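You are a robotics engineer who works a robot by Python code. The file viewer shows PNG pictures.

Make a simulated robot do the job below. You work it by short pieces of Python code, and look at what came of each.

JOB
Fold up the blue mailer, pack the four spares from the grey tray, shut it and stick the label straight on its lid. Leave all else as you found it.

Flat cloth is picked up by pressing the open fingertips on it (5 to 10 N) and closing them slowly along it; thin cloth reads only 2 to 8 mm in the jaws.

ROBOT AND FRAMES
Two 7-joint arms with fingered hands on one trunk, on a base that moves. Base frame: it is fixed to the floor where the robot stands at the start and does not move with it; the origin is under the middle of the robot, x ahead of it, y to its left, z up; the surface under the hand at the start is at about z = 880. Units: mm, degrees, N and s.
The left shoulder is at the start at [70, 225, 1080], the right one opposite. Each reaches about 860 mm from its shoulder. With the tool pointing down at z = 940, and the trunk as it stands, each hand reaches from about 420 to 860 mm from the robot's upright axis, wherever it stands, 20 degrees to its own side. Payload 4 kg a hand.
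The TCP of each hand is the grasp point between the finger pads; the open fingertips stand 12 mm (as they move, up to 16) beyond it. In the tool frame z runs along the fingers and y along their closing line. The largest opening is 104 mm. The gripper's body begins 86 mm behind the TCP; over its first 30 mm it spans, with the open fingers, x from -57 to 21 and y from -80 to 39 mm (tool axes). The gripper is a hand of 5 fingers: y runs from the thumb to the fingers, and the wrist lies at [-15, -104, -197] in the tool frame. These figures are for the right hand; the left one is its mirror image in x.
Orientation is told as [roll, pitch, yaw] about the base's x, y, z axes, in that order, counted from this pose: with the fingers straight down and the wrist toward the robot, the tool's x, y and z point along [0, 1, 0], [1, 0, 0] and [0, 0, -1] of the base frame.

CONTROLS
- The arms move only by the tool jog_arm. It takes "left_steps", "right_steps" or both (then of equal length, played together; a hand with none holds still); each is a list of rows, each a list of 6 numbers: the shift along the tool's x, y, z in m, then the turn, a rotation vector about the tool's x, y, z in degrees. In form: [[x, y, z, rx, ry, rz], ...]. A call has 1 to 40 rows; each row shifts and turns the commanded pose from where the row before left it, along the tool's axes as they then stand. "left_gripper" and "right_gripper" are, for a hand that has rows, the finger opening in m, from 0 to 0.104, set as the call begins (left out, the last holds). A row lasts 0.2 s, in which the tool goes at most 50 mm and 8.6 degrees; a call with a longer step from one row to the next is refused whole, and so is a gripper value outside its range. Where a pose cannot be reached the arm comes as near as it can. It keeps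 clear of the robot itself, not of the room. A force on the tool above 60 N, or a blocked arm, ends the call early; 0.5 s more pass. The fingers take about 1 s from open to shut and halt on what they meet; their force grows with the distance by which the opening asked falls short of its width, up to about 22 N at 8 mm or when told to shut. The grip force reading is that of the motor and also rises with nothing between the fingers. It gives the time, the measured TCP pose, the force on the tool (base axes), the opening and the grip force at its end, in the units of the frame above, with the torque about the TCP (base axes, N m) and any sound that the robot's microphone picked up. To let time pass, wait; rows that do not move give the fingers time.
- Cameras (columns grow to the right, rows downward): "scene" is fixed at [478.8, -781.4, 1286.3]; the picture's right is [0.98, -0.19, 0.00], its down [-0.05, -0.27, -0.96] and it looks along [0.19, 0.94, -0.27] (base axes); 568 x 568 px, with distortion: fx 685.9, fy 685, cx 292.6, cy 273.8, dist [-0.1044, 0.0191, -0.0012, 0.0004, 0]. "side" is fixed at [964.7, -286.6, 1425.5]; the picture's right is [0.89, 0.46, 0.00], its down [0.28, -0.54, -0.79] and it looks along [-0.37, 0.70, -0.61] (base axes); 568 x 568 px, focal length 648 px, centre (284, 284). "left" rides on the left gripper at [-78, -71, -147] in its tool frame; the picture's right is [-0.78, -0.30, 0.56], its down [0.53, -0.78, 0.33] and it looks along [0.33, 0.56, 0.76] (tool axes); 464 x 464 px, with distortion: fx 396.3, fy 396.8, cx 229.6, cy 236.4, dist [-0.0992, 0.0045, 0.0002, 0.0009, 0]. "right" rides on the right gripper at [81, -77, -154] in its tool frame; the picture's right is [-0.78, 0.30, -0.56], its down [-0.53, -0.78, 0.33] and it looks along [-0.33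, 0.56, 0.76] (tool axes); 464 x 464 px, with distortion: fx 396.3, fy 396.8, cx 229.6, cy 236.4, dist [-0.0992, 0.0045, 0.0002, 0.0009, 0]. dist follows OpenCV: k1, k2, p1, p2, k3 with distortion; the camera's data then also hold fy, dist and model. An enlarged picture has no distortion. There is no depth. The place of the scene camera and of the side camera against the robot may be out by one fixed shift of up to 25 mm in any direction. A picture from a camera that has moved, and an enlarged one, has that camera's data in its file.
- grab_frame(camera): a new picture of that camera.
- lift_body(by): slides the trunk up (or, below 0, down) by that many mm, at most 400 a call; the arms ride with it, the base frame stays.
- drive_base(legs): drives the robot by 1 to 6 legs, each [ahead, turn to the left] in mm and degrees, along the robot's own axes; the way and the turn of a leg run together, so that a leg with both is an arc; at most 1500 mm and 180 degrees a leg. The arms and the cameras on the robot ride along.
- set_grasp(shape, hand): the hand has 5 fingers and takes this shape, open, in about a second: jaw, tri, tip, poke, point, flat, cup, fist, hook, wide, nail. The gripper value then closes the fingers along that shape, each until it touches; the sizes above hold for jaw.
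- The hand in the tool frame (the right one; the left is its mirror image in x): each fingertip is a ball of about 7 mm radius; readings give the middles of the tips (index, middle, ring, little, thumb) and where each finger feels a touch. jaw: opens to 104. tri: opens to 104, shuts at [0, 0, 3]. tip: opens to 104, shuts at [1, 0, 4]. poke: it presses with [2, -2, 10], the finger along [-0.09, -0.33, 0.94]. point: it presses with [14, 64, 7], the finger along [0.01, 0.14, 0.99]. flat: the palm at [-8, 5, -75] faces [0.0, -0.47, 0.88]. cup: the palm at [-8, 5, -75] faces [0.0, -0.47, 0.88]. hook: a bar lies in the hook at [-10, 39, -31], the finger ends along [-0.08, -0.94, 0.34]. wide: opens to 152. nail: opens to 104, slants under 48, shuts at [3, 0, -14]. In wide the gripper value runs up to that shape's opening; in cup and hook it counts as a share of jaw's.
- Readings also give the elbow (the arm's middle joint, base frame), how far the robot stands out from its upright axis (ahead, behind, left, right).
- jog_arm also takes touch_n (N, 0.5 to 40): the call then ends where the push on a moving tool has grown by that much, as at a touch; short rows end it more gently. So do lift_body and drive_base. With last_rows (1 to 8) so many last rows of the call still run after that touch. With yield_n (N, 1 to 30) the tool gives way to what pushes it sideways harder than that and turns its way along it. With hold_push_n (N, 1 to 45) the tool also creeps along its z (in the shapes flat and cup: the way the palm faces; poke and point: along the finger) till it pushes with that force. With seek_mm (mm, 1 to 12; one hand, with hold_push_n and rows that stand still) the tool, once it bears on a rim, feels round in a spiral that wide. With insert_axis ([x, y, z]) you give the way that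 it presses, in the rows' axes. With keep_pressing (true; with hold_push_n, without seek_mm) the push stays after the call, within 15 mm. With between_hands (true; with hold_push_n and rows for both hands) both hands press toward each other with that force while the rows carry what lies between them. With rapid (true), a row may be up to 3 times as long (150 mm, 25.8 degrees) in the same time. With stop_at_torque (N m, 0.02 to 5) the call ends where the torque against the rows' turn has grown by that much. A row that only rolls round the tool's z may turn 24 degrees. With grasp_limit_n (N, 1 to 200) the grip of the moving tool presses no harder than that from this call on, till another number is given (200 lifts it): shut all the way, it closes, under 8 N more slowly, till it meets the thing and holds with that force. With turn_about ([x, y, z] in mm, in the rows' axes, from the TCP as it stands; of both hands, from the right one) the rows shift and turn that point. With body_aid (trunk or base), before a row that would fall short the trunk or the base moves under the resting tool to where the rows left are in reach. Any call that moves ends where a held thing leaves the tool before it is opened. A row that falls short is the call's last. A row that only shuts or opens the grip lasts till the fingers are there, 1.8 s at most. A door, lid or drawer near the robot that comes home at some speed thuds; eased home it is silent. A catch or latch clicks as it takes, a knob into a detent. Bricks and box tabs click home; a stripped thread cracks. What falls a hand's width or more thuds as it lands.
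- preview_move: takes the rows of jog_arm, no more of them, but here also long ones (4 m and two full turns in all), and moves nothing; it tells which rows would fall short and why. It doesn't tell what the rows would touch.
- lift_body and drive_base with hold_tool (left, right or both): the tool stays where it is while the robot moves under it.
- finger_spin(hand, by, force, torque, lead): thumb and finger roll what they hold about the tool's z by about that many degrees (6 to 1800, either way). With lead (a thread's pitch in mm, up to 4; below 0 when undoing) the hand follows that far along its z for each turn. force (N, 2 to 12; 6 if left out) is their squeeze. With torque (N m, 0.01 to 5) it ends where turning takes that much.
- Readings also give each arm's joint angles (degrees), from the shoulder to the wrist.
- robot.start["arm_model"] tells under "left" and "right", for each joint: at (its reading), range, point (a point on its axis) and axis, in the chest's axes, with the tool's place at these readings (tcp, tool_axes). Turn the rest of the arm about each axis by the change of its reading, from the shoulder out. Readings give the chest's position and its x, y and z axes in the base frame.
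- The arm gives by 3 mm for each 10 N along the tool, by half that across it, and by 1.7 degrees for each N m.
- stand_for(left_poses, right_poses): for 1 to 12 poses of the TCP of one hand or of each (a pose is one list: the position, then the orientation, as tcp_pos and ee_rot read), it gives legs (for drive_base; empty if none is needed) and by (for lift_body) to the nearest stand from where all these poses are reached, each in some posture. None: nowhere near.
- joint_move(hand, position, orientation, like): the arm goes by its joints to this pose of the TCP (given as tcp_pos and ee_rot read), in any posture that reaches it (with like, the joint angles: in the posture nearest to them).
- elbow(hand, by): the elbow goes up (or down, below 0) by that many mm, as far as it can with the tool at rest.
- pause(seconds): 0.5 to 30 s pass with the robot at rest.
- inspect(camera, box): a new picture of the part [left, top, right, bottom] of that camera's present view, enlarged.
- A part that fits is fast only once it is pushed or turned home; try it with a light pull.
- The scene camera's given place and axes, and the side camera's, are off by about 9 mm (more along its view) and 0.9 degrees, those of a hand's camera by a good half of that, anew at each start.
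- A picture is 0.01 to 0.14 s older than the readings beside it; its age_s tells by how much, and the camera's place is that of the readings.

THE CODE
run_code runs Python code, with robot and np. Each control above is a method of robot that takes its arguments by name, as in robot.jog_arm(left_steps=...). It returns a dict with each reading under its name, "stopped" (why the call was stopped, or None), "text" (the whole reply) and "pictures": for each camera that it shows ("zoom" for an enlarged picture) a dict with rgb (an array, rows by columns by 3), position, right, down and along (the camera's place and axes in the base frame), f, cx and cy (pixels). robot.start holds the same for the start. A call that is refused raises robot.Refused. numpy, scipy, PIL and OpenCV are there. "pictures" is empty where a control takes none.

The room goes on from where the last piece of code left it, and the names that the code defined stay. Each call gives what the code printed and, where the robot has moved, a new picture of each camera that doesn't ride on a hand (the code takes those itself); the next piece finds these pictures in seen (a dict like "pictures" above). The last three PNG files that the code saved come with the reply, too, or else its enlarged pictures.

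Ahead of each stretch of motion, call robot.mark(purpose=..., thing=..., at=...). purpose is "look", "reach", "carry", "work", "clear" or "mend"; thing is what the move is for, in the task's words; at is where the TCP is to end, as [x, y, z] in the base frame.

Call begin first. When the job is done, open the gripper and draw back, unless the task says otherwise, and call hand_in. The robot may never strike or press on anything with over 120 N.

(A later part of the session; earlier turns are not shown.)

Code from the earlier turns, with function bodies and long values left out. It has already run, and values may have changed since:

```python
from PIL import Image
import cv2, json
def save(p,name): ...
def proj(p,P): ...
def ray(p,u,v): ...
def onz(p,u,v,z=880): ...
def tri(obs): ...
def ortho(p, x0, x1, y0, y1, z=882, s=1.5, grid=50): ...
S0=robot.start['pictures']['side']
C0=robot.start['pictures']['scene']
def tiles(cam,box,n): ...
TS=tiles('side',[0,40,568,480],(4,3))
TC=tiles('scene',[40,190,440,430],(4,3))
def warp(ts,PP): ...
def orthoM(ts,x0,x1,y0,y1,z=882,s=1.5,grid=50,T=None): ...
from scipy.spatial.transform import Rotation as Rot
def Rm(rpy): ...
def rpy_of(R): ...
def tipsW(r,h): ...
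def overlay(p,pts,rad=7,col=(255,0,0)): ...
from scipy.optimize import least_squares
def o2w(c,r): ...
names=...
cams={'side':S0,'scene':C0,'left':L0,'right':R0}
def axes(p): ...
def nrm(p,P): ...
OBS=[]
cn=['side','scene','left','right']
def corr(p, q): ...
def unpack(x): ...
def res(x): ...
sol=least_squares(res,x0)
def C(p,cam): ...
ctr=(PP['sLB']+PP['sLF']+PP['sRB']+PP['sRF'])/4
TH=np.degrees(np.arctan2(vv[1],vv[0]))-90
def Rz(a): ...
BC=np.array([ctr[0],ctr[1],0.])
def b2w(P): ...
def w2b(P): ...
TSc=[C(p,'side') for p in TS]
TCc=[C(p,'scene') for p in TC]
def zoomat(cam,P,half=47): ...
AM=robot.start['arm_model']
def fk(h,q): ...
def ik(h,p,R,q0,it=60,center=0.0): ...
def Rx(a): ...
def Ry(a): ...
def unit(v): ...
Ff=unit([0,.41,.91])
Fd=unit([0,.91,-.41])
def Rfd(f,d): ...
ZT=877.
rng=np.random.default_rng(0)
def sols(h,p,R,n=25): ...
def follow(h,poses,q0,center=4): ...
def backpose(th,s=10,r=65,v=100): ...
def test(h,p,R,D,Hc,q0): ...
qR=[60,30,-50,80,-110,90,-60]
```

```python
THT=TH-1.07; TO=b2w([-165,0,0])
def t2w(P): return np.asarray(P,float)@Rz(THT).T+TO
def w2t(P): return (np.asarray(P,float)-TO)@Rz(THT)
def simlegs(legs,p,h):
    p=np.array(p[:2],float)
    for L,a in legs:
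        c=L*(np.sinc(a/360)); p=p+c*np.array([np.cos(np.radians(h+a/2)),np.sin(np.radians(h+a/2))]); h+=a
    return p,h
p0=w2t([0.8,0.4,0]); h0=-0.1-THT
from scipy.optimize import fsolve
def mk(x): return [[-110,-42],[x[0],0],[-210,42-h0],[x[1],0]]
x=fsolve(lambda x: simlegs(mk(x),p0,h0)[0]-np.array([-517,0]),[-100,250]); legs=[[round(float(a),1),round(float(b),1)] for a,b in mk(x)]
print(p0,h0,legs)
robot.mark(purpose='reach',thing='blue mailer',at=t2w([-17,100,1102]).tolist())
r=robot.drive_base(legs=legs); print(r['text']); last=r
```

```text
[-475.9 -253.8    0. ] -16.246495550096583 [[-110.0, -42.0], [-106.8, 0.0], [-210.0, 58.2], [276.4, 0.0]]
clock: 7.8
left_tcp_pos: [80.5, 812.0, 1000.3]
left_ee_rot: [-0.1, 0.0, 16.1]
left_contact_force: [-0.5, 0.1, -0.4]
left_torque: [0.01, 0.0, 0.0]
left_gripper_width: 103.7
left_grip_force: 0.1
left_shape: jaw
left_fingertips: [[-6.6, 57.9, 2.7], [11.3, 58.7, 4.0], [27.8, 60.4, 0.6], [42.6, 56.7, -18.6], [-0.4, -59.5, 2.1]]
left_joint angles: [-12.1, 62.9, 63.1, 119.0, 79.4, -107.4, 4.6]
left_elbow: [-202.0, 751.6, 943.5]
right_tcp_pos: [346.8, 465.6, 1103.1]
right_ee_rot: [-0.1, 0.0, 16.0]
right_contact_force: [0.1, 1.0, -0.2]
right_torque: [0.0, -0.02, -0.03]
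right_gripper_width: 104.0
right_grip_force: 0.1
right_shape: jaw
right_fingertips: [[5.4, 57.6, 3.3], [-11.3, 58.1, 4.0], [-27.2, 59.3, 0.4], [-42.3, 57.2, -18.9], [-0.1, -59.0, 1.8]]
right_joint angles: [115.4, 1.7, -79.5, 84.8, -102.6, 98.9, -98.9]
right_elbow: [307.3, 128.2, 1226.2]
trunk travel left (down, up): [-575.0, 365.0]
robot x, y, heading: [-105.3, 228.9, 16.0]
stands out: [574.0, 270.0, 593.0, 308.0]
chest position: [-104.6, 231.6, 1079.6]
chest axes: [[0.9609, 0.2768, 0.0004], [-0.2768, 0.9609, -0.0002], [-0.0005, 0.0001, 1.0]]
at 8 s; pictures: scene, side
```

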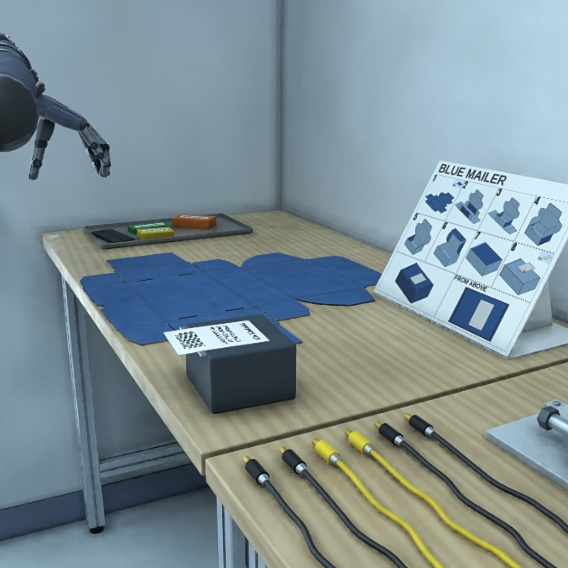

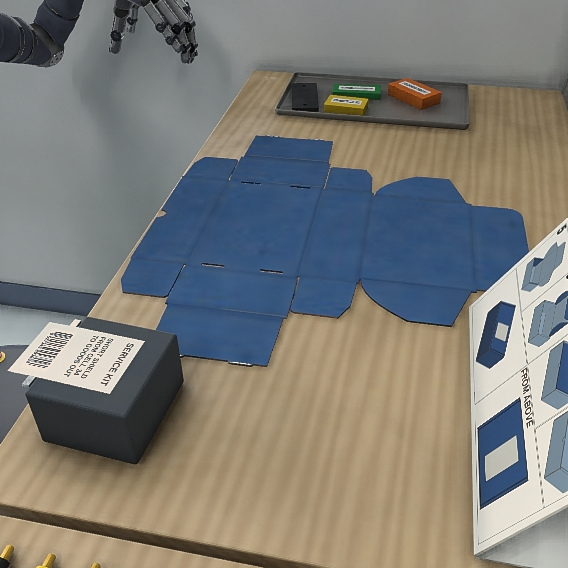

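```python
from scipy.spatial.transform import Slerp
RT=Rz(THT)
def T2W(P): return np.asarray(P,float)@RT.T+TO+[0,0,ZT]
def W2T(P): return (np.asarray(P,float)-TO-[0,0,ZT])@RT
def poseT(r,h): return W2T(r[h+'_tcp_pos']), RT.T@Rm(r[h+'_ee_rot'])
def tipsT(r,h): return W2T(tipsW(r,h))
CMD={h:poseT(last,h) for h in('left','right')}
def sync(h=None):
    for k in ([h] if h else ['left','right']): CMD[k]=poseT(last,k)
def interp(a,b,n):
    s=Slerp([0,1],Rot.from_matrix([a[1],b[1]]))
    return [(np.asarray(a[0])+(np.asarray(b[0])-np.asarray(a[0]))*t, s(t).as_matrix()) for t in np.arange(1,n+1)/n]
def nrows(a,b,mm=45,deg=8):
    return max(1,int(np.ceil(max(np.linalg.norm(np.asarray(b[0])-a[0])/mm, np.degrees(Rot.from_matrix(a[1].T@b[1]).magnitude())/deg)-1e-6)))
def dens(h,wps,mm=45,deg=8,start=None):
    cur=start or CMD[h]; out=[]
    for w in wps:
        m=w[2] if len(w)>2 else mm
        out+=interp(cur,w,nrows(cur,w,m,deg)); cur=(np.asarray(w[0],float),w[1])
    return out
def rows(h,poses):
    cur=CMD[h]; out=[]
    for p,R in poses:
        out.append([float(x) for x in np.r_[cur[1].T@(np.asarray(p)-cur[0])/1000, Rot.from_matrix(cur[1].T@R).as_rotvec(degrees=True)]]); cur=(np.asarray(p,float),R)
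    return out
def pad(ps,n,front=False,h=None):
    return ([CMD[h]]*(n-len(ps))+ps) if front else ps+[ps[-1]]*(n-len(ps))
def rep(r,hs=('left','right')):
    if r['stopped']: print('STOPPED:',r['stopped'])
    for h in hs:
        p,R=poseT(r,h)
        print(h,'p',p.round(1),'rpy',rpy_of(R).round(1),'cmd-err',(p-CMD[h][0]).round(1),round(np.degrees(Rot.from_matrix(R.T@CMD[h][1]).magnitude()),1),'F',(RT.T@np.array(r[h+'_contact_force'])).round(1),'w',r[h+'_gripper_width'],'g',r[h+'_grip_force'],'q',np.round(r[h+'_joint angles']))
    known=('clock','left_','right_','trunk travel','robot x','stands out','chest ')
    for l in r['text'].split('\n'):
        if not l.startswith(known) or 'touch' in l: print('  |',l)
def go(left=None,right=None,lg=None,rg=None,quiet=False,**kw):
    global last
    a={}
    if left is not None and right is not None:
        n=max(len(left),len(right)); left=pad(left,n); right=pad(right,n)
    if left is not None: a['left_steps']=rows('left',left)
    if right is not None: a['right_steps']=rows('right',right)
    if lg is not None: a['left_gripper']=lg/1000
    if rg is not None: a['right_gripper']=rg/1000
    r=robot.jog_arm(**a,**kw); last=r
    for h,ps in(('left',left),('right',right)):
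        if ps is not None: CMD[h]=(np.asarray(ps[-1][0],float),ps[-1][1])
    if not quiet or r['stopped']: rep(r,[h for h,ps in(('left',left),('right',right)) if ps is not None])
    if r['stopped']:
        for h,ps in(('left',left),('right',right)):
            if ps is not None: sync(h)
    return r
def prev(left=None,right=None):
    a={}
    if left is not None and right is not None:
        n=max(len(left),len(right)); left=pad(left,n); right=pad(right,n)
    if left is not None: a['left_steps']=rows('left',left)
    if right is not None: a['right_steps']=rows('right',right)
    r=robot.preview_move(**a); print(r['text']); return r
def mark(purpose,thing,p): robot.mark(purpose=purpose,thing=thing,at=[float(x) for x in T2W(p)])
def chestT():
    return W2T(last['chest position']), RT.T@np.array(last['chest axes']).T
def simik(h,poses,q0=None,center=4):
    c,Rc=chestT(); q0=last[h+'_joint angles'] if q0 is None else q0
    o=follow(h,[(Rc.T@(np.asarray(p)-c),Rc.T@R) for p,R in poses],q0,center)
    print(h,'ik maxerr',round(max(x[1] for x in o),1),'min margin',round(min(x[2] for x in o)),'end q',o[-1][0].round(),'min elbow h',round(min((Rc@x[3]+c)[2] for x in o)))
    return o
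# ---- blank model: flat coordinates, top surface at h=2.8
TK=2.8
def mir(poly,s): return [(u,v*s) for u,v in poly]
PAN={'base':(None,None,None,[(-79.5,-122.5),(79,-122.5),(79,122.5),(-79.5,122.5)]),
'front':('base',(-79.5,0),(0,1),[(-79.5,-120),(-79.5,120),(-163,120),(-163,-120)]),
'back':('base',(79,0),(0,-1),[(79,-120),(162.5,-120),(162.5,120),(79,120)]),
'lid':('back',(162.5,0),(0,-1),[(162.5,-111.5),(318,-111.5),(318,111.5),(162.5,111.5)]),
'flap':('lid',(318,0),(0,-1),[(318,-106.5),(375,-106.5),(389,-100),(395,-86),(395,86),(389,100),(375,106.5),(318,106.5)])}
for n,s in(('L',1),('R',-1)):
    PAN['eF'+n]=('front',(0,119.8*s),(s,0),mir([(-82.5,120),(-82.5,189),(-87,194.3),(-144.5,194.3),(-157.5,170),(-161,120)],s))
    PAN['eB'+n]=('back',(0,119.8*s),(s,0),mir([(82.5,120),(82.5,189),(87,194.3),(144.5,194.3),(157.5,170),(161,120)],s))
    PAN['out'+n]=('base',(0,122.5*s),(s,0),mir([(-81,122.5),(81,122.5),(81,205.5),(-81,205.5)],s))
    PAN['rim'+n]=('out'+n,(0,205.5*s),(s,0),mir([(-76.5,205.5),(76.5,205.5),(76.5,212),(-76.5,212)],s))
    PAN['in'+n]=('rim'+n,(0,212*s),(s,0),mir([(-76.5,212),(76.5,212),(73.5,293.7),(57,293.7),(55,297),(29,297),(27,293.7),(-27,293.7),(-29,297),(-55,297),(-57,293.7),(-73.5,293.7)],s))
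    PAN['w'+n]=('lid',(0,111.5*s),(s,0),mir([(166.5,111.5),(167,123),(172,137),(182,149),(195,160),(212,173),(231,185.3),(285,185.3),(311,111.5)],s))
def frames(S):
    F={}
    R0=Rz(S.get('yaw',0))@Ry(-S.get('pitch',0))@Rx(S.get('roll',0)); F['base']=(R0,np.array([S['u'],S['v'],S.get('h',0)+TK/2]))
    for n,(par,pt,ax,poly) in PAN.items():
        if par is None: continue
        R,t=F[par]; p=np.array([pt[0],pt[1],0.]); Rj=Rot.from_rotvec(np.radians(S.get(n,0))*np.array([ax[0],ax[1],0.])).as_matrix()
        F[n]=(R@Rj,R@(p-Rj@p)+t)
    return F
def pp(S,n,u,v,w=0):
    R,t=frames(S)[n]; return R@np.array([u,v,w])+t
def polys(S,w=0):
    F=frames(S); return {n:np.array([F[n][0]@[u,v,w]+F[n][1] for u,v in PAN[n][3]]) for n in PAN}
def draw(p,S=None,r=None,extra=None,w=0,sc=1):
    im=np.ascontiguousarray(p['rgb']).astype(np.uint8).copy()
    if sc!=1: im=cv2.resize(im,None,fx=sc,fy=sc,interpolation=cv2.INTER_CUBIC)
    def line(A,B,col):
        uv=proj(p,T2W(np.linspace(A,B,6)))*sc
        if np.abs(uv).max()<8000: cv2.polylines(im,[np.round((uv-.5)*8).astype(np.int32)],False,col,1,cv2.LINE_AA,3)
    if S is not None:
        for n,P in polys(S,w).items():
            for i in range(len(P)): line(P[i],P[(i+1)%len(P)],(255,255,0))
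    if r is not None:
        for h in('left','right'):
            for P in tipsW(r,h):
                uv=proj(p,P)*sc; d=np.linalg.norm(P-p['position'])
                if abs(uv).max()<3000: cv2.circle(im,(int(uv[0]),int(uv[1])),max(1,int(7*p['f']*sc/d)),(255,0,0),1)
    for A,B in (extra or []): line(A,B,(0,255,0))
    return im
def zoom(cam,PT,half=100):
    base=C(cams[cam],cam) if cam in('side','scene') else C(robot.grab_frame(camera=cam)['pictures'][cam],cam)
    lim=568 if cam in('side','scene') else 464; half=min(half,lim//2)
    uv=proj(base,T2W(PT)); l=int(np.clip(uv[0]-half,0,lim-2*half)); t=int(np.clip(uv[1]-half,0,lim-2*half))
    return C(robot.inspect(camera=cam,box=[l,t,l+2*half,t+2*half])['pictures']['zoom'],cam)
def grab(cam): return C(robot.grab_frame(camera=cam)['pictures'][cam],cam)
def show(name,*ims):
    H=max(i.shape[0] for i in ims); Image.fromarray(np.hstack([np.pad(i,((0,H-i.shape[0]),(0,0),(0,0))) for i in ims])).save(name)
b0=W2T([BC[0],BC[1],ZT]); S=dict(u=b0[0],v=b0[1],yaw=TH-THT); print(S)
a=zoom('side',[100,0,0],200); b=zoom('scene',[0,100,200],90)
show('a.png',draw(a,S,last,w=1.4),draw(b,S,last,w=1.4))
print(chestT(),CMD)
Rh=Rm([0,0,15+1.07])
ph=pp(S,'base',-31,0,1.4)+[0,0,30]
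ps=dens('right',[(ph,Rh)]); prev(right=ps); o=simik('right',ps+dens('right',[(ph-[127,0,20],Rh)],start=ps[-1]))
```

```text
{'u': np.float64(164.9712284262811), 'v': np.float64(3.081199689046897), 'yaw': np.float64(1.0700000000000003)}
(array([-512.9,   -2.4,  202.6]), array([[ 1.,  0., -0.],
       [-0.,  1.,  0.],
       [ 0., -0.,  1.]])) {'left': (array([-173.7,  503.7,  123.3]), array([[ 0.,  1., -0.],
       [ 1., -0., -0.],
       [-0.,  0., -1.]])), 'right': (array([-14.2,  96.9, 226.1]), array([[ 0.,  1., -0.],
       [ 1., -0., -0.],
       [-0., -0., -1.]]))}
every row is in reach
right fingertips at the last pose, as now bent (base frame): [[561.0, 452.0, 906.0], [571.0, 438.0, 905.0], [580.0, 424.0, 909.0], [586.0, 410.0, 928.0], [465.0, 385.0, 907.0]]
right ik maxerr 0.0 min margin 24 end q [ 102.   24. -102.  110. -119.   69. -102.] min elbow h 252
at 8 s; pictures: scene, side, a.png
```

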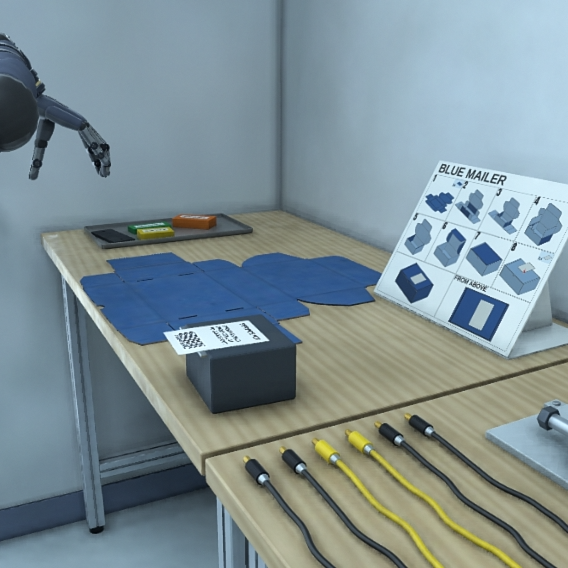

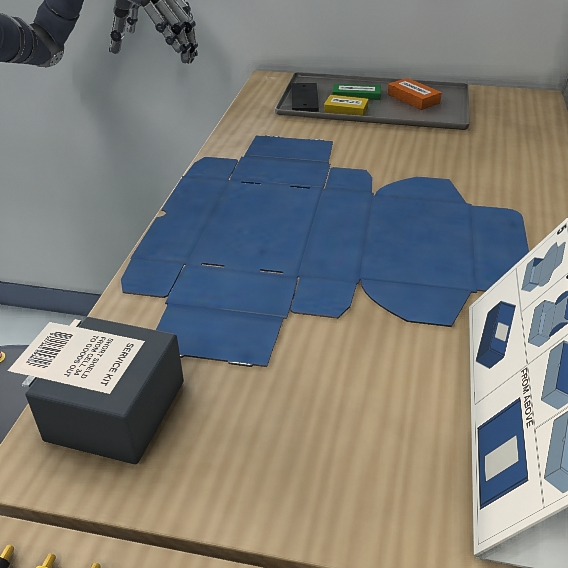

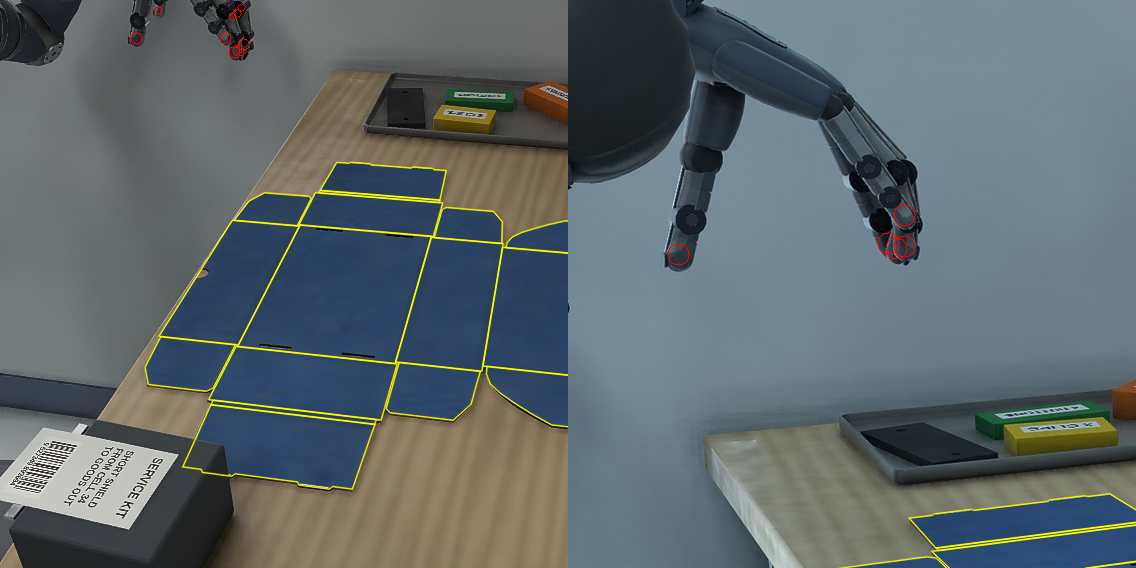

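```python
def handpts(h,w=104):
    t=w/104.
    def L(a,b): return np.array(a)*(1-t)+np.array(b)*t
    ch={'ix':[((14,23,-75),10),(L((10,27,-30),(10,40,-32.5)),9),(L((7,15,-8),(7,51,-10)),8),(L((6,7,4),(6,58,3)),7.5)],
    'mi':[((-6,30,-80),10),(L((-9,42,-32),(-9,61,-41)),9),(L((-10,21,-10),(-10,64,-13.6)),8),(L((-11,7,4),(-11,58.5,4)),7.5)],
    'ri':[((-27,27,-79),10),(L((-27,37,-34),(-27,56,-42)),9),(L((-27,20,-13),(-27,62,-16)),8),(L((-27,8,0),(-27,60,0)),7.5)],
    'li':[((-47,17,-80),10),(L((-45,22,-42),(-45,39,-50)),9),(L((-43,15,-24),(-43,51,-31)),8),(L((-42,10,-12),(-42.5,57,-19)),7.5)],
    'th':[((3,-39,-93),17),(L((0,-30,-45),(0,-47.6,-45)),13),(L((0,-18,-13),(0,-57,-14)),9),(L((0,-8,3),(0,-59.5,2)),7.5)],
    'p1':[((8,12,-84),15),((5,-55,-118),20)],'p2':[((-17,16,-86),15),((-17,-55,-120),22)],'p3':[((-42,6,-88),15),((-36,-55,-118),20)],
    'wr':[((-15,-62,-138),32),((-15,-104,-197),42)],'cam':[((50,-77,-154),18),((81,-77,-154),26)]}
    P=[];r=[];N=[]
    for n,c in ch.items():
        for k,((a,ra),(b,rb)) in enumerate(zip(c[:-1],c[1:])):
            m=max(2,int(np.linalg.norm(np.array(a)-b)/7))
            for s in np.linspace(0,1,m+1)[(1 if k else 0):]:
                P.append(np.array(a)*(1-s)+np.array(b)*s); r.append(ra*(1-s)+rb*s); N.append(n+str(k))
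    P=np.array(P,float)
    if h=='left': P[:,0]*=-1
    return P,np.array(r),N
def boxd(P,lo,hi):
    d=np.maximum(np.array(lo)-P,P-np.array(hi)); return np.linalg.norm(np.maximum(d,0),axis=1)+np.minimum(d.max(1),0)
ENV={'table':([0,-1500,-40],[700,622,0]),'tray':([100,385,0],[490,625,40]),'disp':([20,-452,0],[155,-320,78]),'label':([-5,-432,74],[130,-335,78]),'wall':([-2000,640,-900],[900,700,2000]),'card':([470,-430,0],[650,-140,260])}
def polyd(P,S,n,F=None):
    R,t=(F or frames(S))[n]; q=(P-t)@R; poly=np.array(PAN[n][3],np.float32)
    d2=np.array([max(0,-cv2.pointPolygonTest(poly,(float(a),float(b)),True)) for a,b in q[:,:2]])
    return np.hypot(d2,q[:,2])-TK/2
def clear(h,pose,w=104,S=None,env=True,lim=15):
    P,r,N=handpts(h,w); P=P@pose[1].T+pose[0]; out={}
    if env:
        for n,(lo,hi) in ENV.items():
            d=boxd(P,lo,hi)-r; i=d.argmin()
            if d[i]<lim: out[n]=(round(float(d[i])),N[i])
    if S is not None:
        F=frames(S)
        for n in PAN:
            d=polyd(P,S,n,F)-r; i=d.argmin()
            if d[i]<lim: out[n]=(round(float(d[i])),N[i])
    return out
def hh(pl,pr,wl=104,wr=104):
    A,ra,Na=handpts('left',wl);B,rb,Nb=handpts('right',wr); A=A@pl[1].T+pl[0];B=B@pr[1].T+pr[0]
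    d=np.linalg.norm(A[:,None]-B[None],axis=2)-ra[:,None]-rb[None]; i,j=np.unravel_index(d.argmin(),d.shape); return round(float(d[i,j])),Na[i],Nb[j]
MIDL=np.array([11.3,58.7,4.0])
def at(tip,R,ref): return (np.asarray(tip,float)-R@np.asarray(ref,float),R)
def palmup(s): return Rfd([0,-np.cos(np.radians(s)),-np.sin(np.radians(s))],[0,0,-1])
Lw=at([38+138,222,70],palmup(22),MIDL)
pl=dens('left',[Lw],deg=8)
print(len(pl))
for x in pl[::2]: print(x[0].round(),clear('left',x,lim=40))
o=simik('left',pl); prev(left=pl)
```

```text
16
[-151.  486.  124.] {}
[-106.  452.  124.] {}
[-61. 418. 125.] {}
[-16. 383. 126.] {}
[ 29. 349. 126.] {}
[ 74. 314. 127.] {'tray': (38, 'ri1')}
[120. 280. 128.] {}
[165. 246. 128.] {}
left ik maxerr 76.5 min margin 0 end q [-66. 140.  51.  55. 164. -71.  92.] min elbow h 111
left hand would fall short: row 13, 14, 15, 16 (row 13: joint 1, 5 at its end (1 is at the shoulder); short by 9.0 mm and 2.0 degrees; no clear posture reaches the last pose from here; it does with the base 100.0 mm ahead and 0.0 to the left; it does with the tool turned by [20.0, 7.0, 21.0] degrees about the base axes; with body_aid the robot looks for a place from which the rows are in reach)
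left fingertips at the last pose, as now bent (base frame): [[511.0, 645.0, 946.0], [495.0, 639.0, 946.0], [478.0, 639.0, 944.0], [458.0, 653.0, 947.0], [504.0, 649.0, 1063.0]]
at 8 s; pictures: scene, side
```

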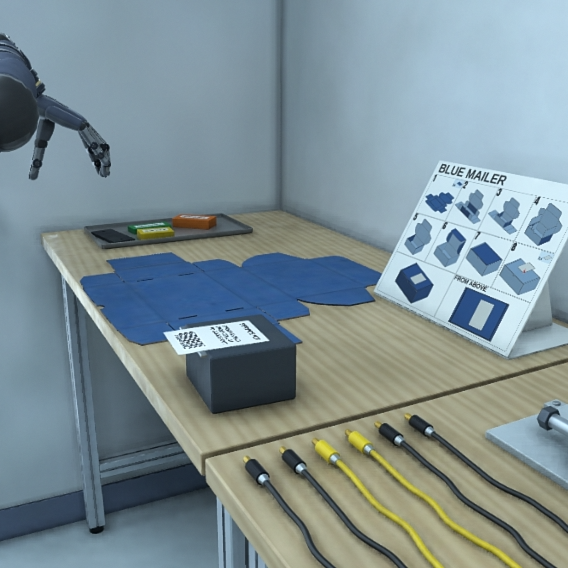

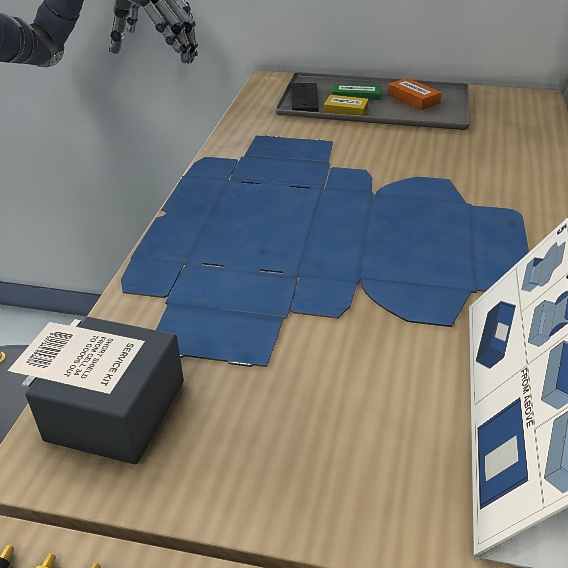

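```python
def Sful(tilt,back=0,lid=0,u0=38):
    # base tilted about the table edge
    c=Ry(-tilt)@np.array([u0,0,TK/2]); return dict(u=c[0],v=3,h=c[2]-TK/2,pitch=tilt,back=back,lid=lid)
Rh=Rm([0,0,15]); 
for yaw in (10,15,20):
    R=Rz(yaw)@palmup(20); print('yaw',yaw)
    ps=[at([38+150,222-0,70],R,MIDL),at([38+118,215,16],R,MIDL),at([38+150,108,16],R,MIDL)]
    o=simik('left',ps,q0=[55,28,-31,57,111,-83,94]); print([x[0].round() for x in o])
    for x in ps: print(clear('left',x,S=Sful(18,-18,-5),lim=8))
q1=o[0][0]; q0=np.array(last['left_joint angles']); c,Rc=chestT()
for t in np.linspace(0,1,9):
    p,R,P,A=fk('left',q0*(1-t)+q1*t); x=(Rc@p+c,Rc@R); print(x[0].round(),(Rc@P[3]+c).round(),clear('left',x,lim=50))
```

```text
yaw 10
left ik maxerr 0.0 min margin 20 end q [ 69.  26. -42.  49. 103. -81. 112.] min elbow h 104
[array([ 79.,  30., -40.,  32., 103., -95., 102.]), array([ 65.,  37., -38.,  51., 107., -89., 107.]), array([ 69.,  26., -42.,  49., 103., -81., 112.])]
{}
{'table': (1, 'mi0'), 'inL': (-6, 'li0')}
{'table': (1, 'mi0'), 'eBL': (-11, 'ri0'), 'wL': (-2, 'ix0')}
yaw 15
left ik maxerr 0.0 min margin 26 end q [ 65.  29. -41.  58. 100. -76. 119.] min elbow h 92
[array([ 74.,  34., -38.,  44., 103., -89., 111.]), array([ 62.,  40., -36.,  59., 106., -83., 113.]), array([ 65.,  29., -41.,  58., 100., -76., 119.])]
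{}
{'table': (1, 'mi0'), 'inL': (-10, 'li0')}
{'table': (1, 'mi0'), 'back': (8, 'ix1'), 'eBL': (-11, 'ri0'), 'wL': (-1, 'ix1')}
yaw 20
left ik maxerr 0.0 min margin 31 end q [ 62.  31. -40.  65.  97. -71. 127.] min elbow h 82
[array([ 70.,  37., -36.,  54., 103., -84., 118.]), array([ 58.,  42., -35.,  66., 104., -78., 120.]), array([ 62.,  31., -40.,  65.,  97., -71., 127.])]
{}
{'table': (1, 'mi0'), 'inL': (-10, 'li0')}
{'table': (1, 'mi0'), 'back': (7, 'ix1'), 'eBL': (-11, 'ri0'), 'outL': (6, 'li0'), 'wL': (1, 'ix1')}
[-173.  505.  123.] [-462.  524.   69.] {}
[-132.  482.  103.] [-435.  515.   49.] {'wall': (47, 'wr0')}
[-86. 453.  92.] [-402.  504.   35.] {'wall': (30, 'wr0')}
[-36. 419.  88.] [-365.  492.   28.] {'table': (38, 'li2'), 'wall': (29, 'wr0')}
[ 15. 381.  91.] [-325.  478.   30.] {'table': (24, 'li2'), 'tray': (34, 'mi1'), 'wall': (44, 'wr0')}
[ 65. 340.  97.] [-285.  463.   40.] {'table': (21, 'li2'), 'tray': (1, 'mi0')}
[113. 299. 106.] [-247.  447.   60.] {'table': (28, 'li2'), 'tray': (19, 'ri0')}
[156. 261. 116.] [-213.  430.   88.] {'table': (40, 'ri1')}
[196. 234. 128.] [-184.  413.  123.] {}
at 8 s; pictures: none, as the robot has not moved
```

```python
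Rh=Rm([0,0,15+1.07])
pc=pp(S,'base',-31,0,1.4)
mark('reach','blue mailer',pc+[0,0,13])
ps=dens('right',[(pc+[0,0,24],Rh)],mm=40)
r=go(right=ps,rg=70)
print(r['right_fingertips']); print(tipsT(r,'right'))
ps=dens('right',[(pc+[0,0,6],Rh)],mm=3)
r=go(right=ps,touch_n=3)
print(tipsT(r,'right')); print(r['text'])
a=zoom('side',pc,70); b=zoom('scene',pc,60)
show('a.png',draw(a,S,last,w=1.4),draw(b,S,last,w=1.4))
```

```text
right p [135.2   5.2  27.1] rpy [-0.2  0.1 16.1] cmd-err [1.2 2.7 0.3] 0.2 F [ 0.6 -0.6 -0.1] w 70.9 g 0.1 q [  93.   17.  -91.   79. -116.   66. -128.]
  | right joints allow a turn about the tool's z of: [90.0, -30.0]
[[6.3, 43.0, 3.8], [-10.8, 42.1, 3.8], [-26.0, 42.3, 0.2], [-42.9, 44.1, -12.9], [0.2, -44.0, 3.2]]
[[174.8  23.1  23.2]
 [178.6   6.4  23.3]
 [183.   -8.1  26.9]
 [189.4 -23.8  40.1]
 [ 92.8  -6.8  24. ]]
STOPPED: stopped in row 6 (right hand): the force on the tool changed by as much as was asked; the commanded pose now lies on the row's line, as far along as the tool got
right p [133.8   2.9  17.6] rpy [-0.2  0.  16.2] cmd-err [-0.2  0.4  8.8] 0.2 F [ 0.6 -0.7  0.3] w 70.9 g 0.1 q [  92.   17.  -91.   80. -117.   65. -127.]
  | right_touch: [-, [-6.1, 41.9, 11.0], -, -, -]
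  | right joints allow a turn about the tool's z of: [90.0, -30.0]
  | stopped in row 6 (right hand): the force on the tool changed by as much as was asked; the commanded pose now lies on the row's line, as far along as the tool got
[[173.3  20.9  13.8]
 [177.2   4.2  13.8]
 [181.7 -10.3  17.5]
 [188.1 -26.   30.6]
 [ 91.5  -9.2  14.4]]
clock: 12.0
left_tcp_pos: [80.2, 813.0, 999.1]
left_ee_rot: [-0.1, 0.0, 16.1]
left_contact_force: [-0.3, -0.1, 0.2]
left_torque: [0.0, -0.01, 0.03]
left_gripper_width: 103.7
left_grip_force: 0.0
left_shape: jaw
left_fingertips: [[-6.6, 57.9, 2.7], [11.3, 58.7, 4.0], [27.8, 60.4, 0.6], [42.6, 56.7, -18.6], [-0.4, -59.5, 2.1]]
left_joint angles: [-12.1, 62.9, 63.0, 119.0, 79.4, -107.4, 4.6]
left_elbow: [-202.3, 749.1, 946.5]
right_tcp_pos: [515.1, 416.5, 894.6]
right_ee_rot: [-0.2, 0.0, 32.3]
right_contact_force: [0.8, -0.5, 0.3]
right_torque: [0.02, -0.02, 0.0]
right_gripper_width: 70.9
right_grip_force: 0.1
right_shape: jaw
right_fingertips: [[6.3, 43.0, 3.8], [-10.8, 42.1, 3.8], [-26.0, 42.3, 0.2], [-42.9, 44.1, -12.9], [0.2, -44.0, 3.2]]
right_touch: [-, [-6.1, 41.9, 11.0], -, -, -]
right_joint angles: [92.4, 17.2, -91.4, 79.9, -116.6, 65.3, -127.0]
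right_elbow: [353.9, 48.3, 1093.0]
right joints allow a turn about the tool's z of: [90.0, -30.0]
trunk travel left (down, up): [-575.0, 365.0]
robot x, y, heading: [-105.3, 228.9, 16.0]
stands out: [721.0, 270.0, 592.0, 369.0]
chest position: [-105.0, 230.8, 1079.4]
chest axes: [[0.9609, 0.2768, 0.0001], [-0.2768, 0.9609, -0.0001], [-0.0001, 0.0001, 1.0]]
stopped in row 6 (right hand): the force on the tool changed by as much as was asked; the commanded pose now lies on the row's line, as far along as the tool got
at 12 s; pictures: scene, side, a.png
```

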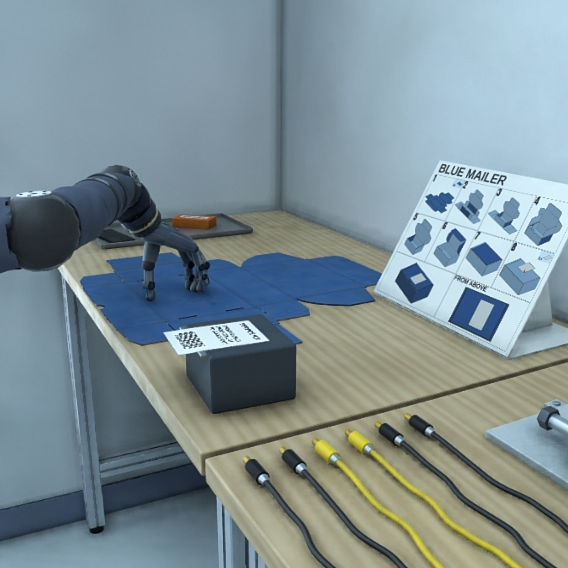

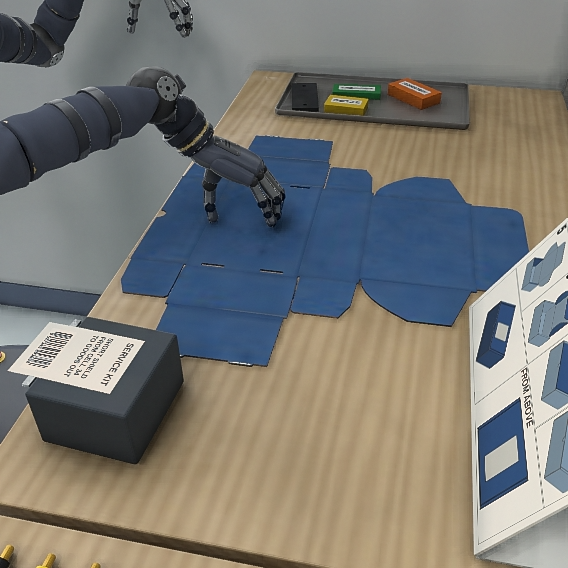

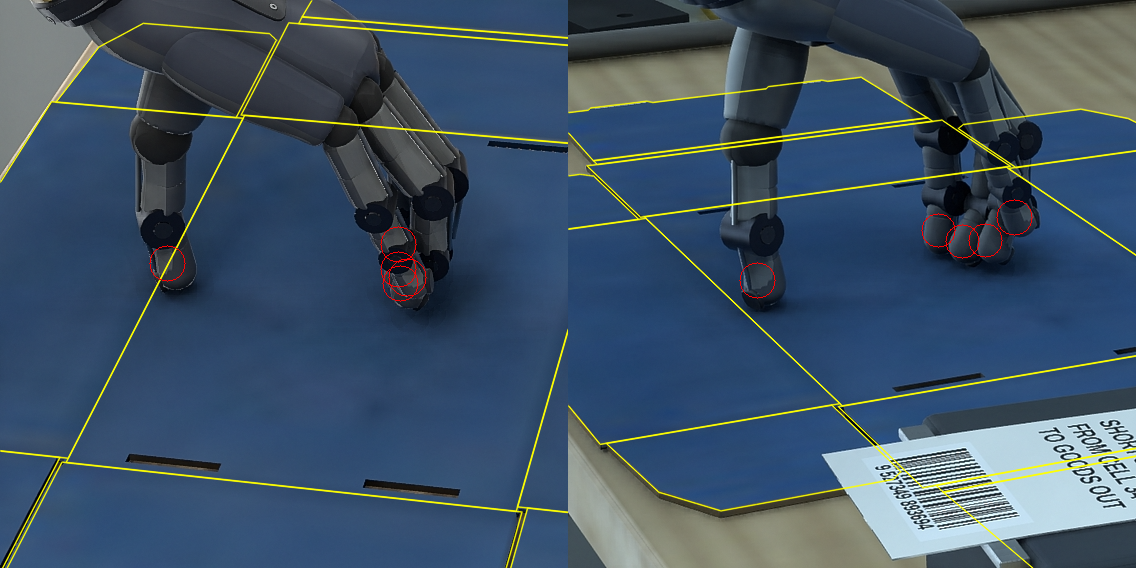

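```python
tw=tipsW(last,'right')
for c,H,P,u,v in [('side',a,tw[4],176,272),('scene',b,tw[4],196,288),('scene',b,tw[0],374,240),('scene',b,tw[1],399,250),('scene',b,tw[2],425,246)]:
    OBS.append((c,P,np.array([(u-H['cx'])/H['f'],(v-H['cy'])/H['f']]),0.7))
def res2(x): return np.r_[res(x),(x[24]-883.4)/0.3]
def res(x):
    Q,zt,PP=unpack(x); cc={c:corr(cams[c],Q[c]) for c in cn}; r=[]
    for c,n,xy,w in OBS:
        P=PP[n] if isinstance(n,str) else n
        dist=np.linalg.norm(P-cc[c]['position'])
        r+=list((nrm(cc[c],P)-xy)*dist/0.6*(w if isinstance(n,str) else w*0.6))
    for n in names[:16]: r.append((PP[n][2]-zt)/0.4)
    for c in cn:
        sp,sr=(np.array([15,15,25]),0.9) if c in('side','scene') else (np.array([3.5,3.5,15]),0.4)
        r+=list(Q[c][:3]/sp)+list(Q[c][3:]/sr)
    return np.array(r)
sol=least_squares(res2,sol.x); Q,zt,PP=unpack(sol.x)
print(sol.cost,zt)
for c in cn: print(c,np.round(Q[c],2).tolist())
rr=res(sol.x)[:2*len(OBS)].reshape(-1,2)
print([(o[0],(r_/o[3]).round(1).tolist()) for o,r_ in zip(OBS,rr) if not isinstance(o[1],str)])
ctr2=(PP['sLB']+PP['sLF']+PP['sRB']+PP['sRF'])/4
vv=(PP['sLB']+PP['sLF']-PP['sRB']-PP['sRF']); print(ctr,ctr2,np.degrees(np.arctan2(vv[1],vv[0]))-90,np.linalg.norm(vv)/2)
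for n in names: print(n,(w2b(PP[n])-w2b(ctr2)*[1,1,0]).round(1),end='; ')
```

```text
16.553824975759387 883.4201914909062
side [3.32, 6.09, 3.72, -0.56, -0.72, 0.24]
scene [7.01, 6.76, 26.36, -0.84, 0.59, -0.37]
left [-1.87, 0.25, -21.01, -0.08, -0.13, -0.23]
right [-0.96, -1.09, 19.37, 0.08, 0.09, -0.03]
[('side', [1.9, 0.6]), ('side', [0.5, -0.1]), ('side', [-2.3, -1.2]), ('side', [1.5, 0.8]), ('side', [0.5, 0.5]), ('scene', [-0.6, 1.5]), ('scene', [0.5, 2.5]), ('scene', [0.6, -0.9]), ('scene', [1.2, 0.5]), ('scene', [0.5, 0.8]), ('side', [-0.9, -0.9]), ('scene', [-1.2, -0.4]), ('scene', [0.6, -1.2]), ('scene', [0.3, -1.1]), ('scene', [-0.6, 0.4])]
[545.  425.4 880. ] [543.  423.4 883.5] 17.22772955205096 231.99129779713812
sLB [ 41.5 116.2 883.4]; sLF [-41.6 115.8 883.4]; sRB [  41.6 -116.2  883.6]; sRF [ -41.6 -115.8  883.6]; wLf [280.3 182.5 883.5]; wLn [227.3 182.8 883.6]; notch [313.1 109.8 883.2]; wRf [ 280.7 -186.3  883.4]; wRn [ 228.  -185.5  883.5]; iRf [  72.5 -292.9  883.4]; iLf [ 71.8 291.3 883.4]; iLn [-72.7 292.  883.4]; thumb [-150.4   -2.5  883.4]; eFL [-142.9  192.3  883.5]; eRB [ 142.6 -194.3  883.3]; eRF [-142.2 -192.9  883.2]; lTL [ -42.8 -349.8  956.2]; lTR [ -50.2 -425.1  956.7]; lBL [-154.8 -338.2  955.4]; lBR [-162.3 -413.5  955.5];
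at 12 s; pictures: none, as the robot has not moved
```

```python
BC=np.array([ctr2[0],ctr2[1],0.]); ZT=880.7
TSc=[C(p,'side') for p in TS]; TCc=[C(p,'scene') for p in TC]
Image.fromarray(orthoM(TSc,-180,410,-310,310,z=883.4,s=2,T=b2w,grid=20)).save('a.png')
Image.fromarray(np.vstack([orthoM(TSc,-200,-120,-460,640,z=880.7,s=1.2,T=b2w,grid=20),orthoM(TCc,-200,-120,-460,640,z=880.7,s=1.2,T=b2w,grid=20)])).save('b.png')
```

```text
at 12 s; pictures: a.png, b.png
```

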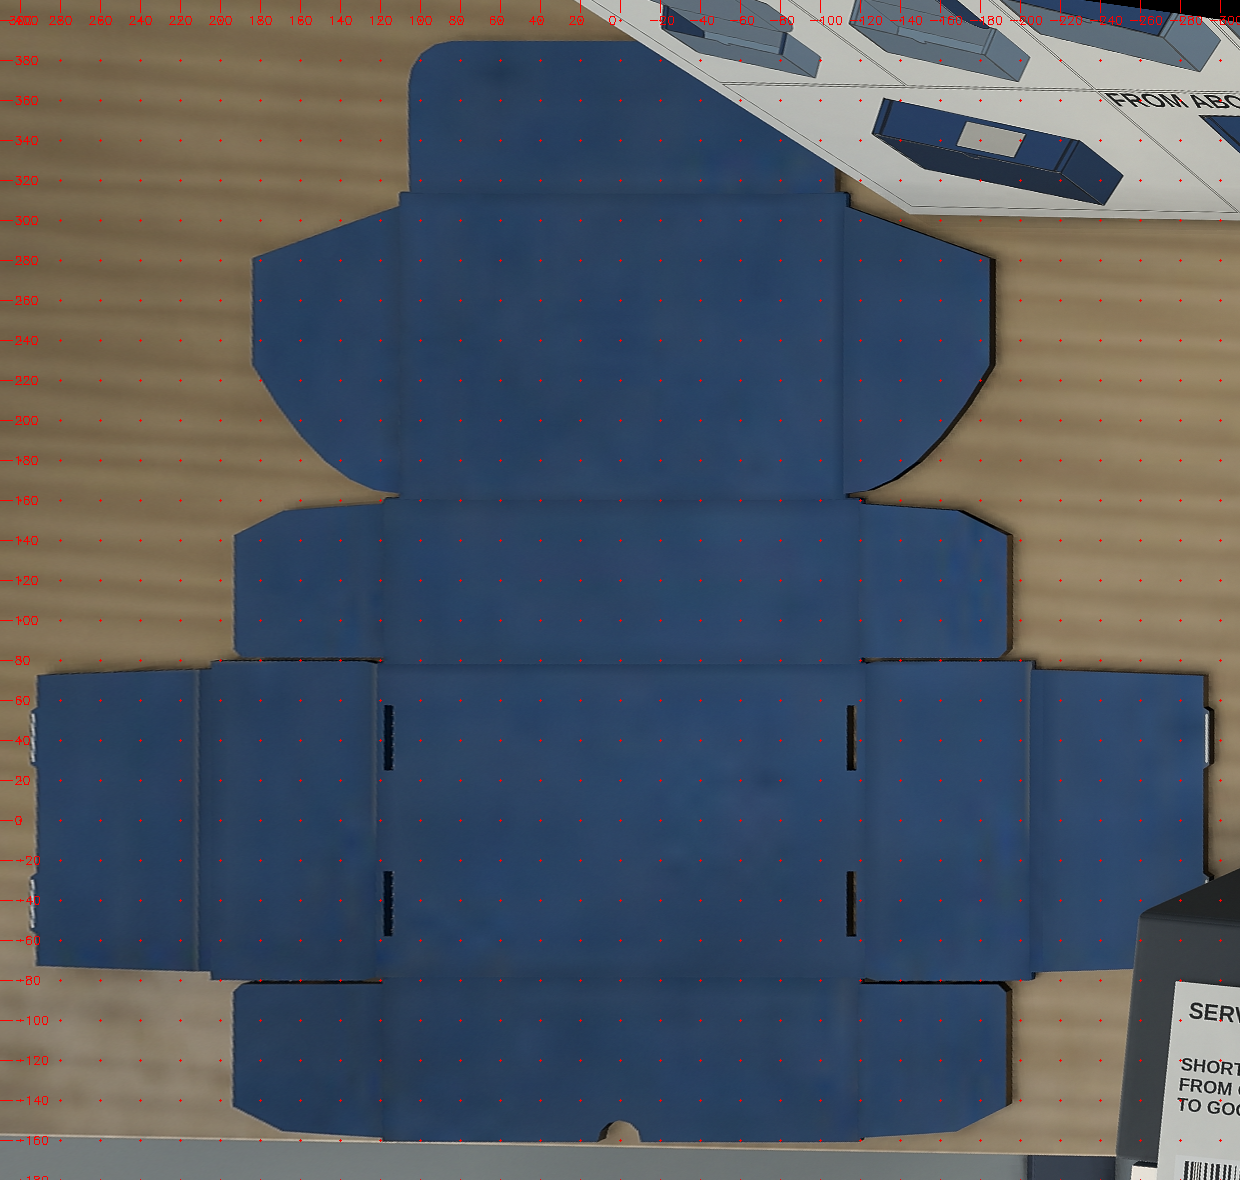

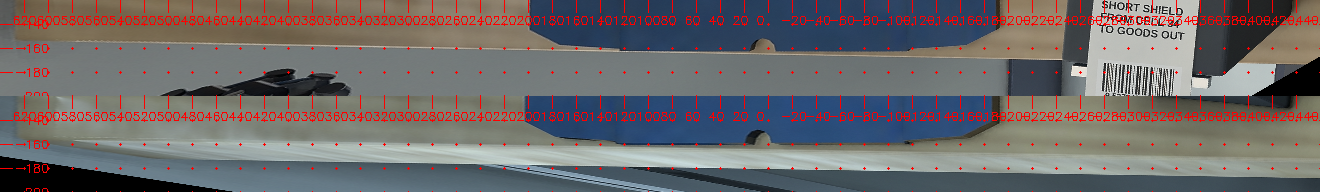

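```python
for n,(par,pt,ax,poly) in list(PAN.items()):
    PAN[n]=(par,None if pt is None else (pt[0]*.987,pt[1]*.995),ax,[(u*.987,v*.995) for u,v in poly])
TO=b2w([-164,0,0]); sync()
b0=W2T([BC[0],BC[1],ZT]); S=dict(u=b0[0],v=b0[1],yaw=TH-THT); print(S,CMD['right'][0],tipsT(last,'right'))
p,R=CMD['right']
tgt=(p+[-126,0,0],Rz(-1.07)@R)
mark('work','blue mailer',tgt[0])
ps=[CMD['right']]*2+dens('right',[tgt],mm=16)
r=go(right=ps,hold_push_n=5)
print(tipsT(r,'right'))
S=dict(u=38,v=3,yaw=0)
a=zoom('side',[40,0,0],220); b=zoom('scene',[0,0,0],110)
show('a.png',draw(a,S,last,w=1.4),draw(b,S,last,w=1.4))
```

```text
{'u': np.float64(163.97140279945518), 'v': np.float64(3.062525751537491), 'yaw': np.float64(1.0700000000000003)} [135.3   4.2  13.9] [[174.9  22.2  10.1]
 [178.7   5.5  10.1]
 [183.2  -9.   13.8]
 [189.6 -24.7  26.9]
 [ 93.   -7.9  10.7]]
right p [10.1  4.1 13.6] rpy [ 0.3 -0.6 15. ] cmd-err [ 0.8 -0.1 -0.3] 0.8 F [1.1 0.3 5.3] w 72.5 g 0.0 q [  94.   24.  -92.  110. -123.   76. -105.]
  | right_touch: [[10.0, 45.8, 12.0], [-9.8, 45.1, 12.3], -, -, -]
  | right joints allow a turn about the tool's z of: [320.0, -40.0]
[[ 50.1  21.3  10.3]
 [ 57.2   4.6  11.2]
 [ 58.  -11.   13.4]
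 [ 64.5 -25.9  26.5]
 [-32.4  -7.    9.9]]
at 15 s; pictures: scene, side, a.png
```

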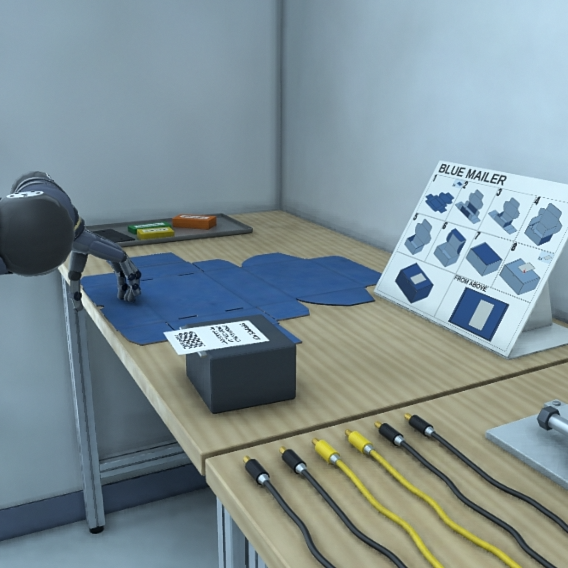

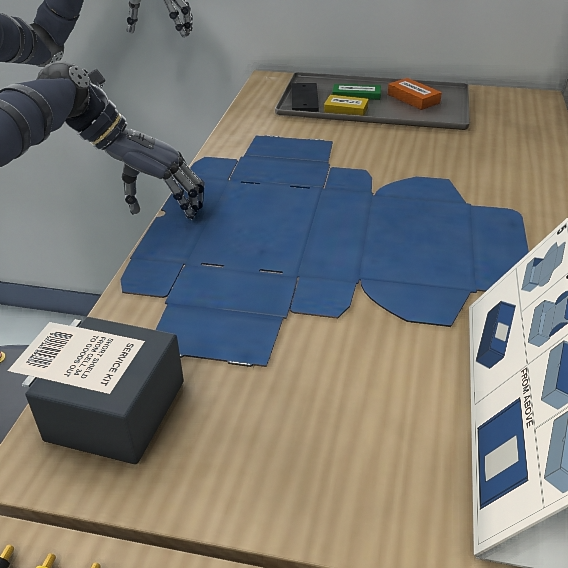

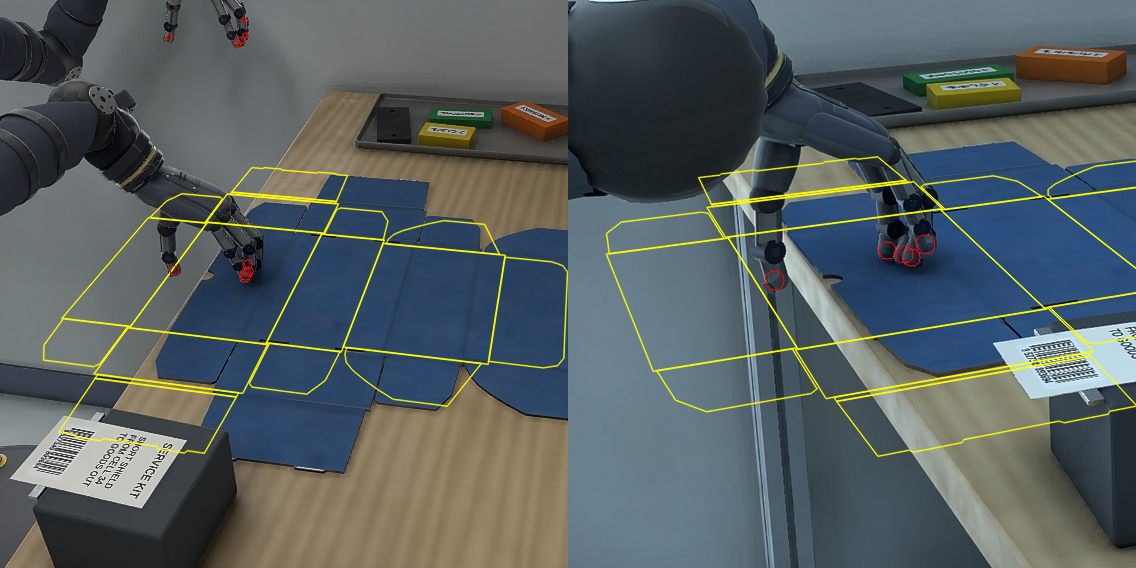

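```python
print(last['right_fingertips'], last['right_torque'])
S=dict(u=164,v=3,yaw=1.07)
Rh=Rm([0,0,15+1.07])
pc=pp(S,'base',10,5,1.4)
sync('right'); p,R=CMD['right']
mark('mend','blue mailer',pc+[0,0,0])
ps=dens('right',[(p+[25,0,12],Rh),(pc+[0,0,20],Rh)],mm=40)
r=go(right=ps,rg=104)
r=robot.set_grasp(shape='wide',hand='right'); last=r; rep(r,['right'])
print(r['right_fingertips']); print(tipsT(r,'right'))
a=zoom('side',pc,90); b=zoom('scene',pc+[0,0,30],60)
show('a.png',draw(a,S,last,w=1.4),draw(b,None,last,w=1.4))
```

```text
[[6.3, 43.0, 3.8], [-11.7, 45.6, 2.8], [-26.9, 42.4, 0.5], [-42.9, 44.9, -12.7], [0.2, -44.0, 3.2]] [0.09, -0.22, 0.01]
right p [172.4   7.2  18.7] rpy [-0.3  0.5 16.1] cmd-err [-1.5 -1.  -4.1] 0.6 F [-0.3 -0.1 -0.2] w 95.7 g 0.0 q [  92.   12.  -91.   68. -113.   63. -135.]
  | right joints allow a turn about the tool's z of: [70.0, -20.0]
right p [172.4   7.6  18.4] rpy [-0.3  0.5 16.1] cmd-err [-1.5 -0.6 -4.4] 0.6 F [ 0.   0.  -0.5] w 149.0 g 0.0 q [  92.   12.  -91.   68. -113.   63. -135.]
[[6.3, 80.9, -13.4], [-10.7, 81.2, -11.0], [-28.1, 79.5, -14.7], [-44.5, 72.3, -31.6], [-1.2, -83.2, -13.9]]
[[248.5  36.1  31.1]
 [253.5  19.8  28.7]
 [256.7   2.7  32.6]
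 [254.4 -14.9  49.6]
 [ 92.9 -16.5  33. ]]
at 18 s; pictures: scene, side, a.png
```

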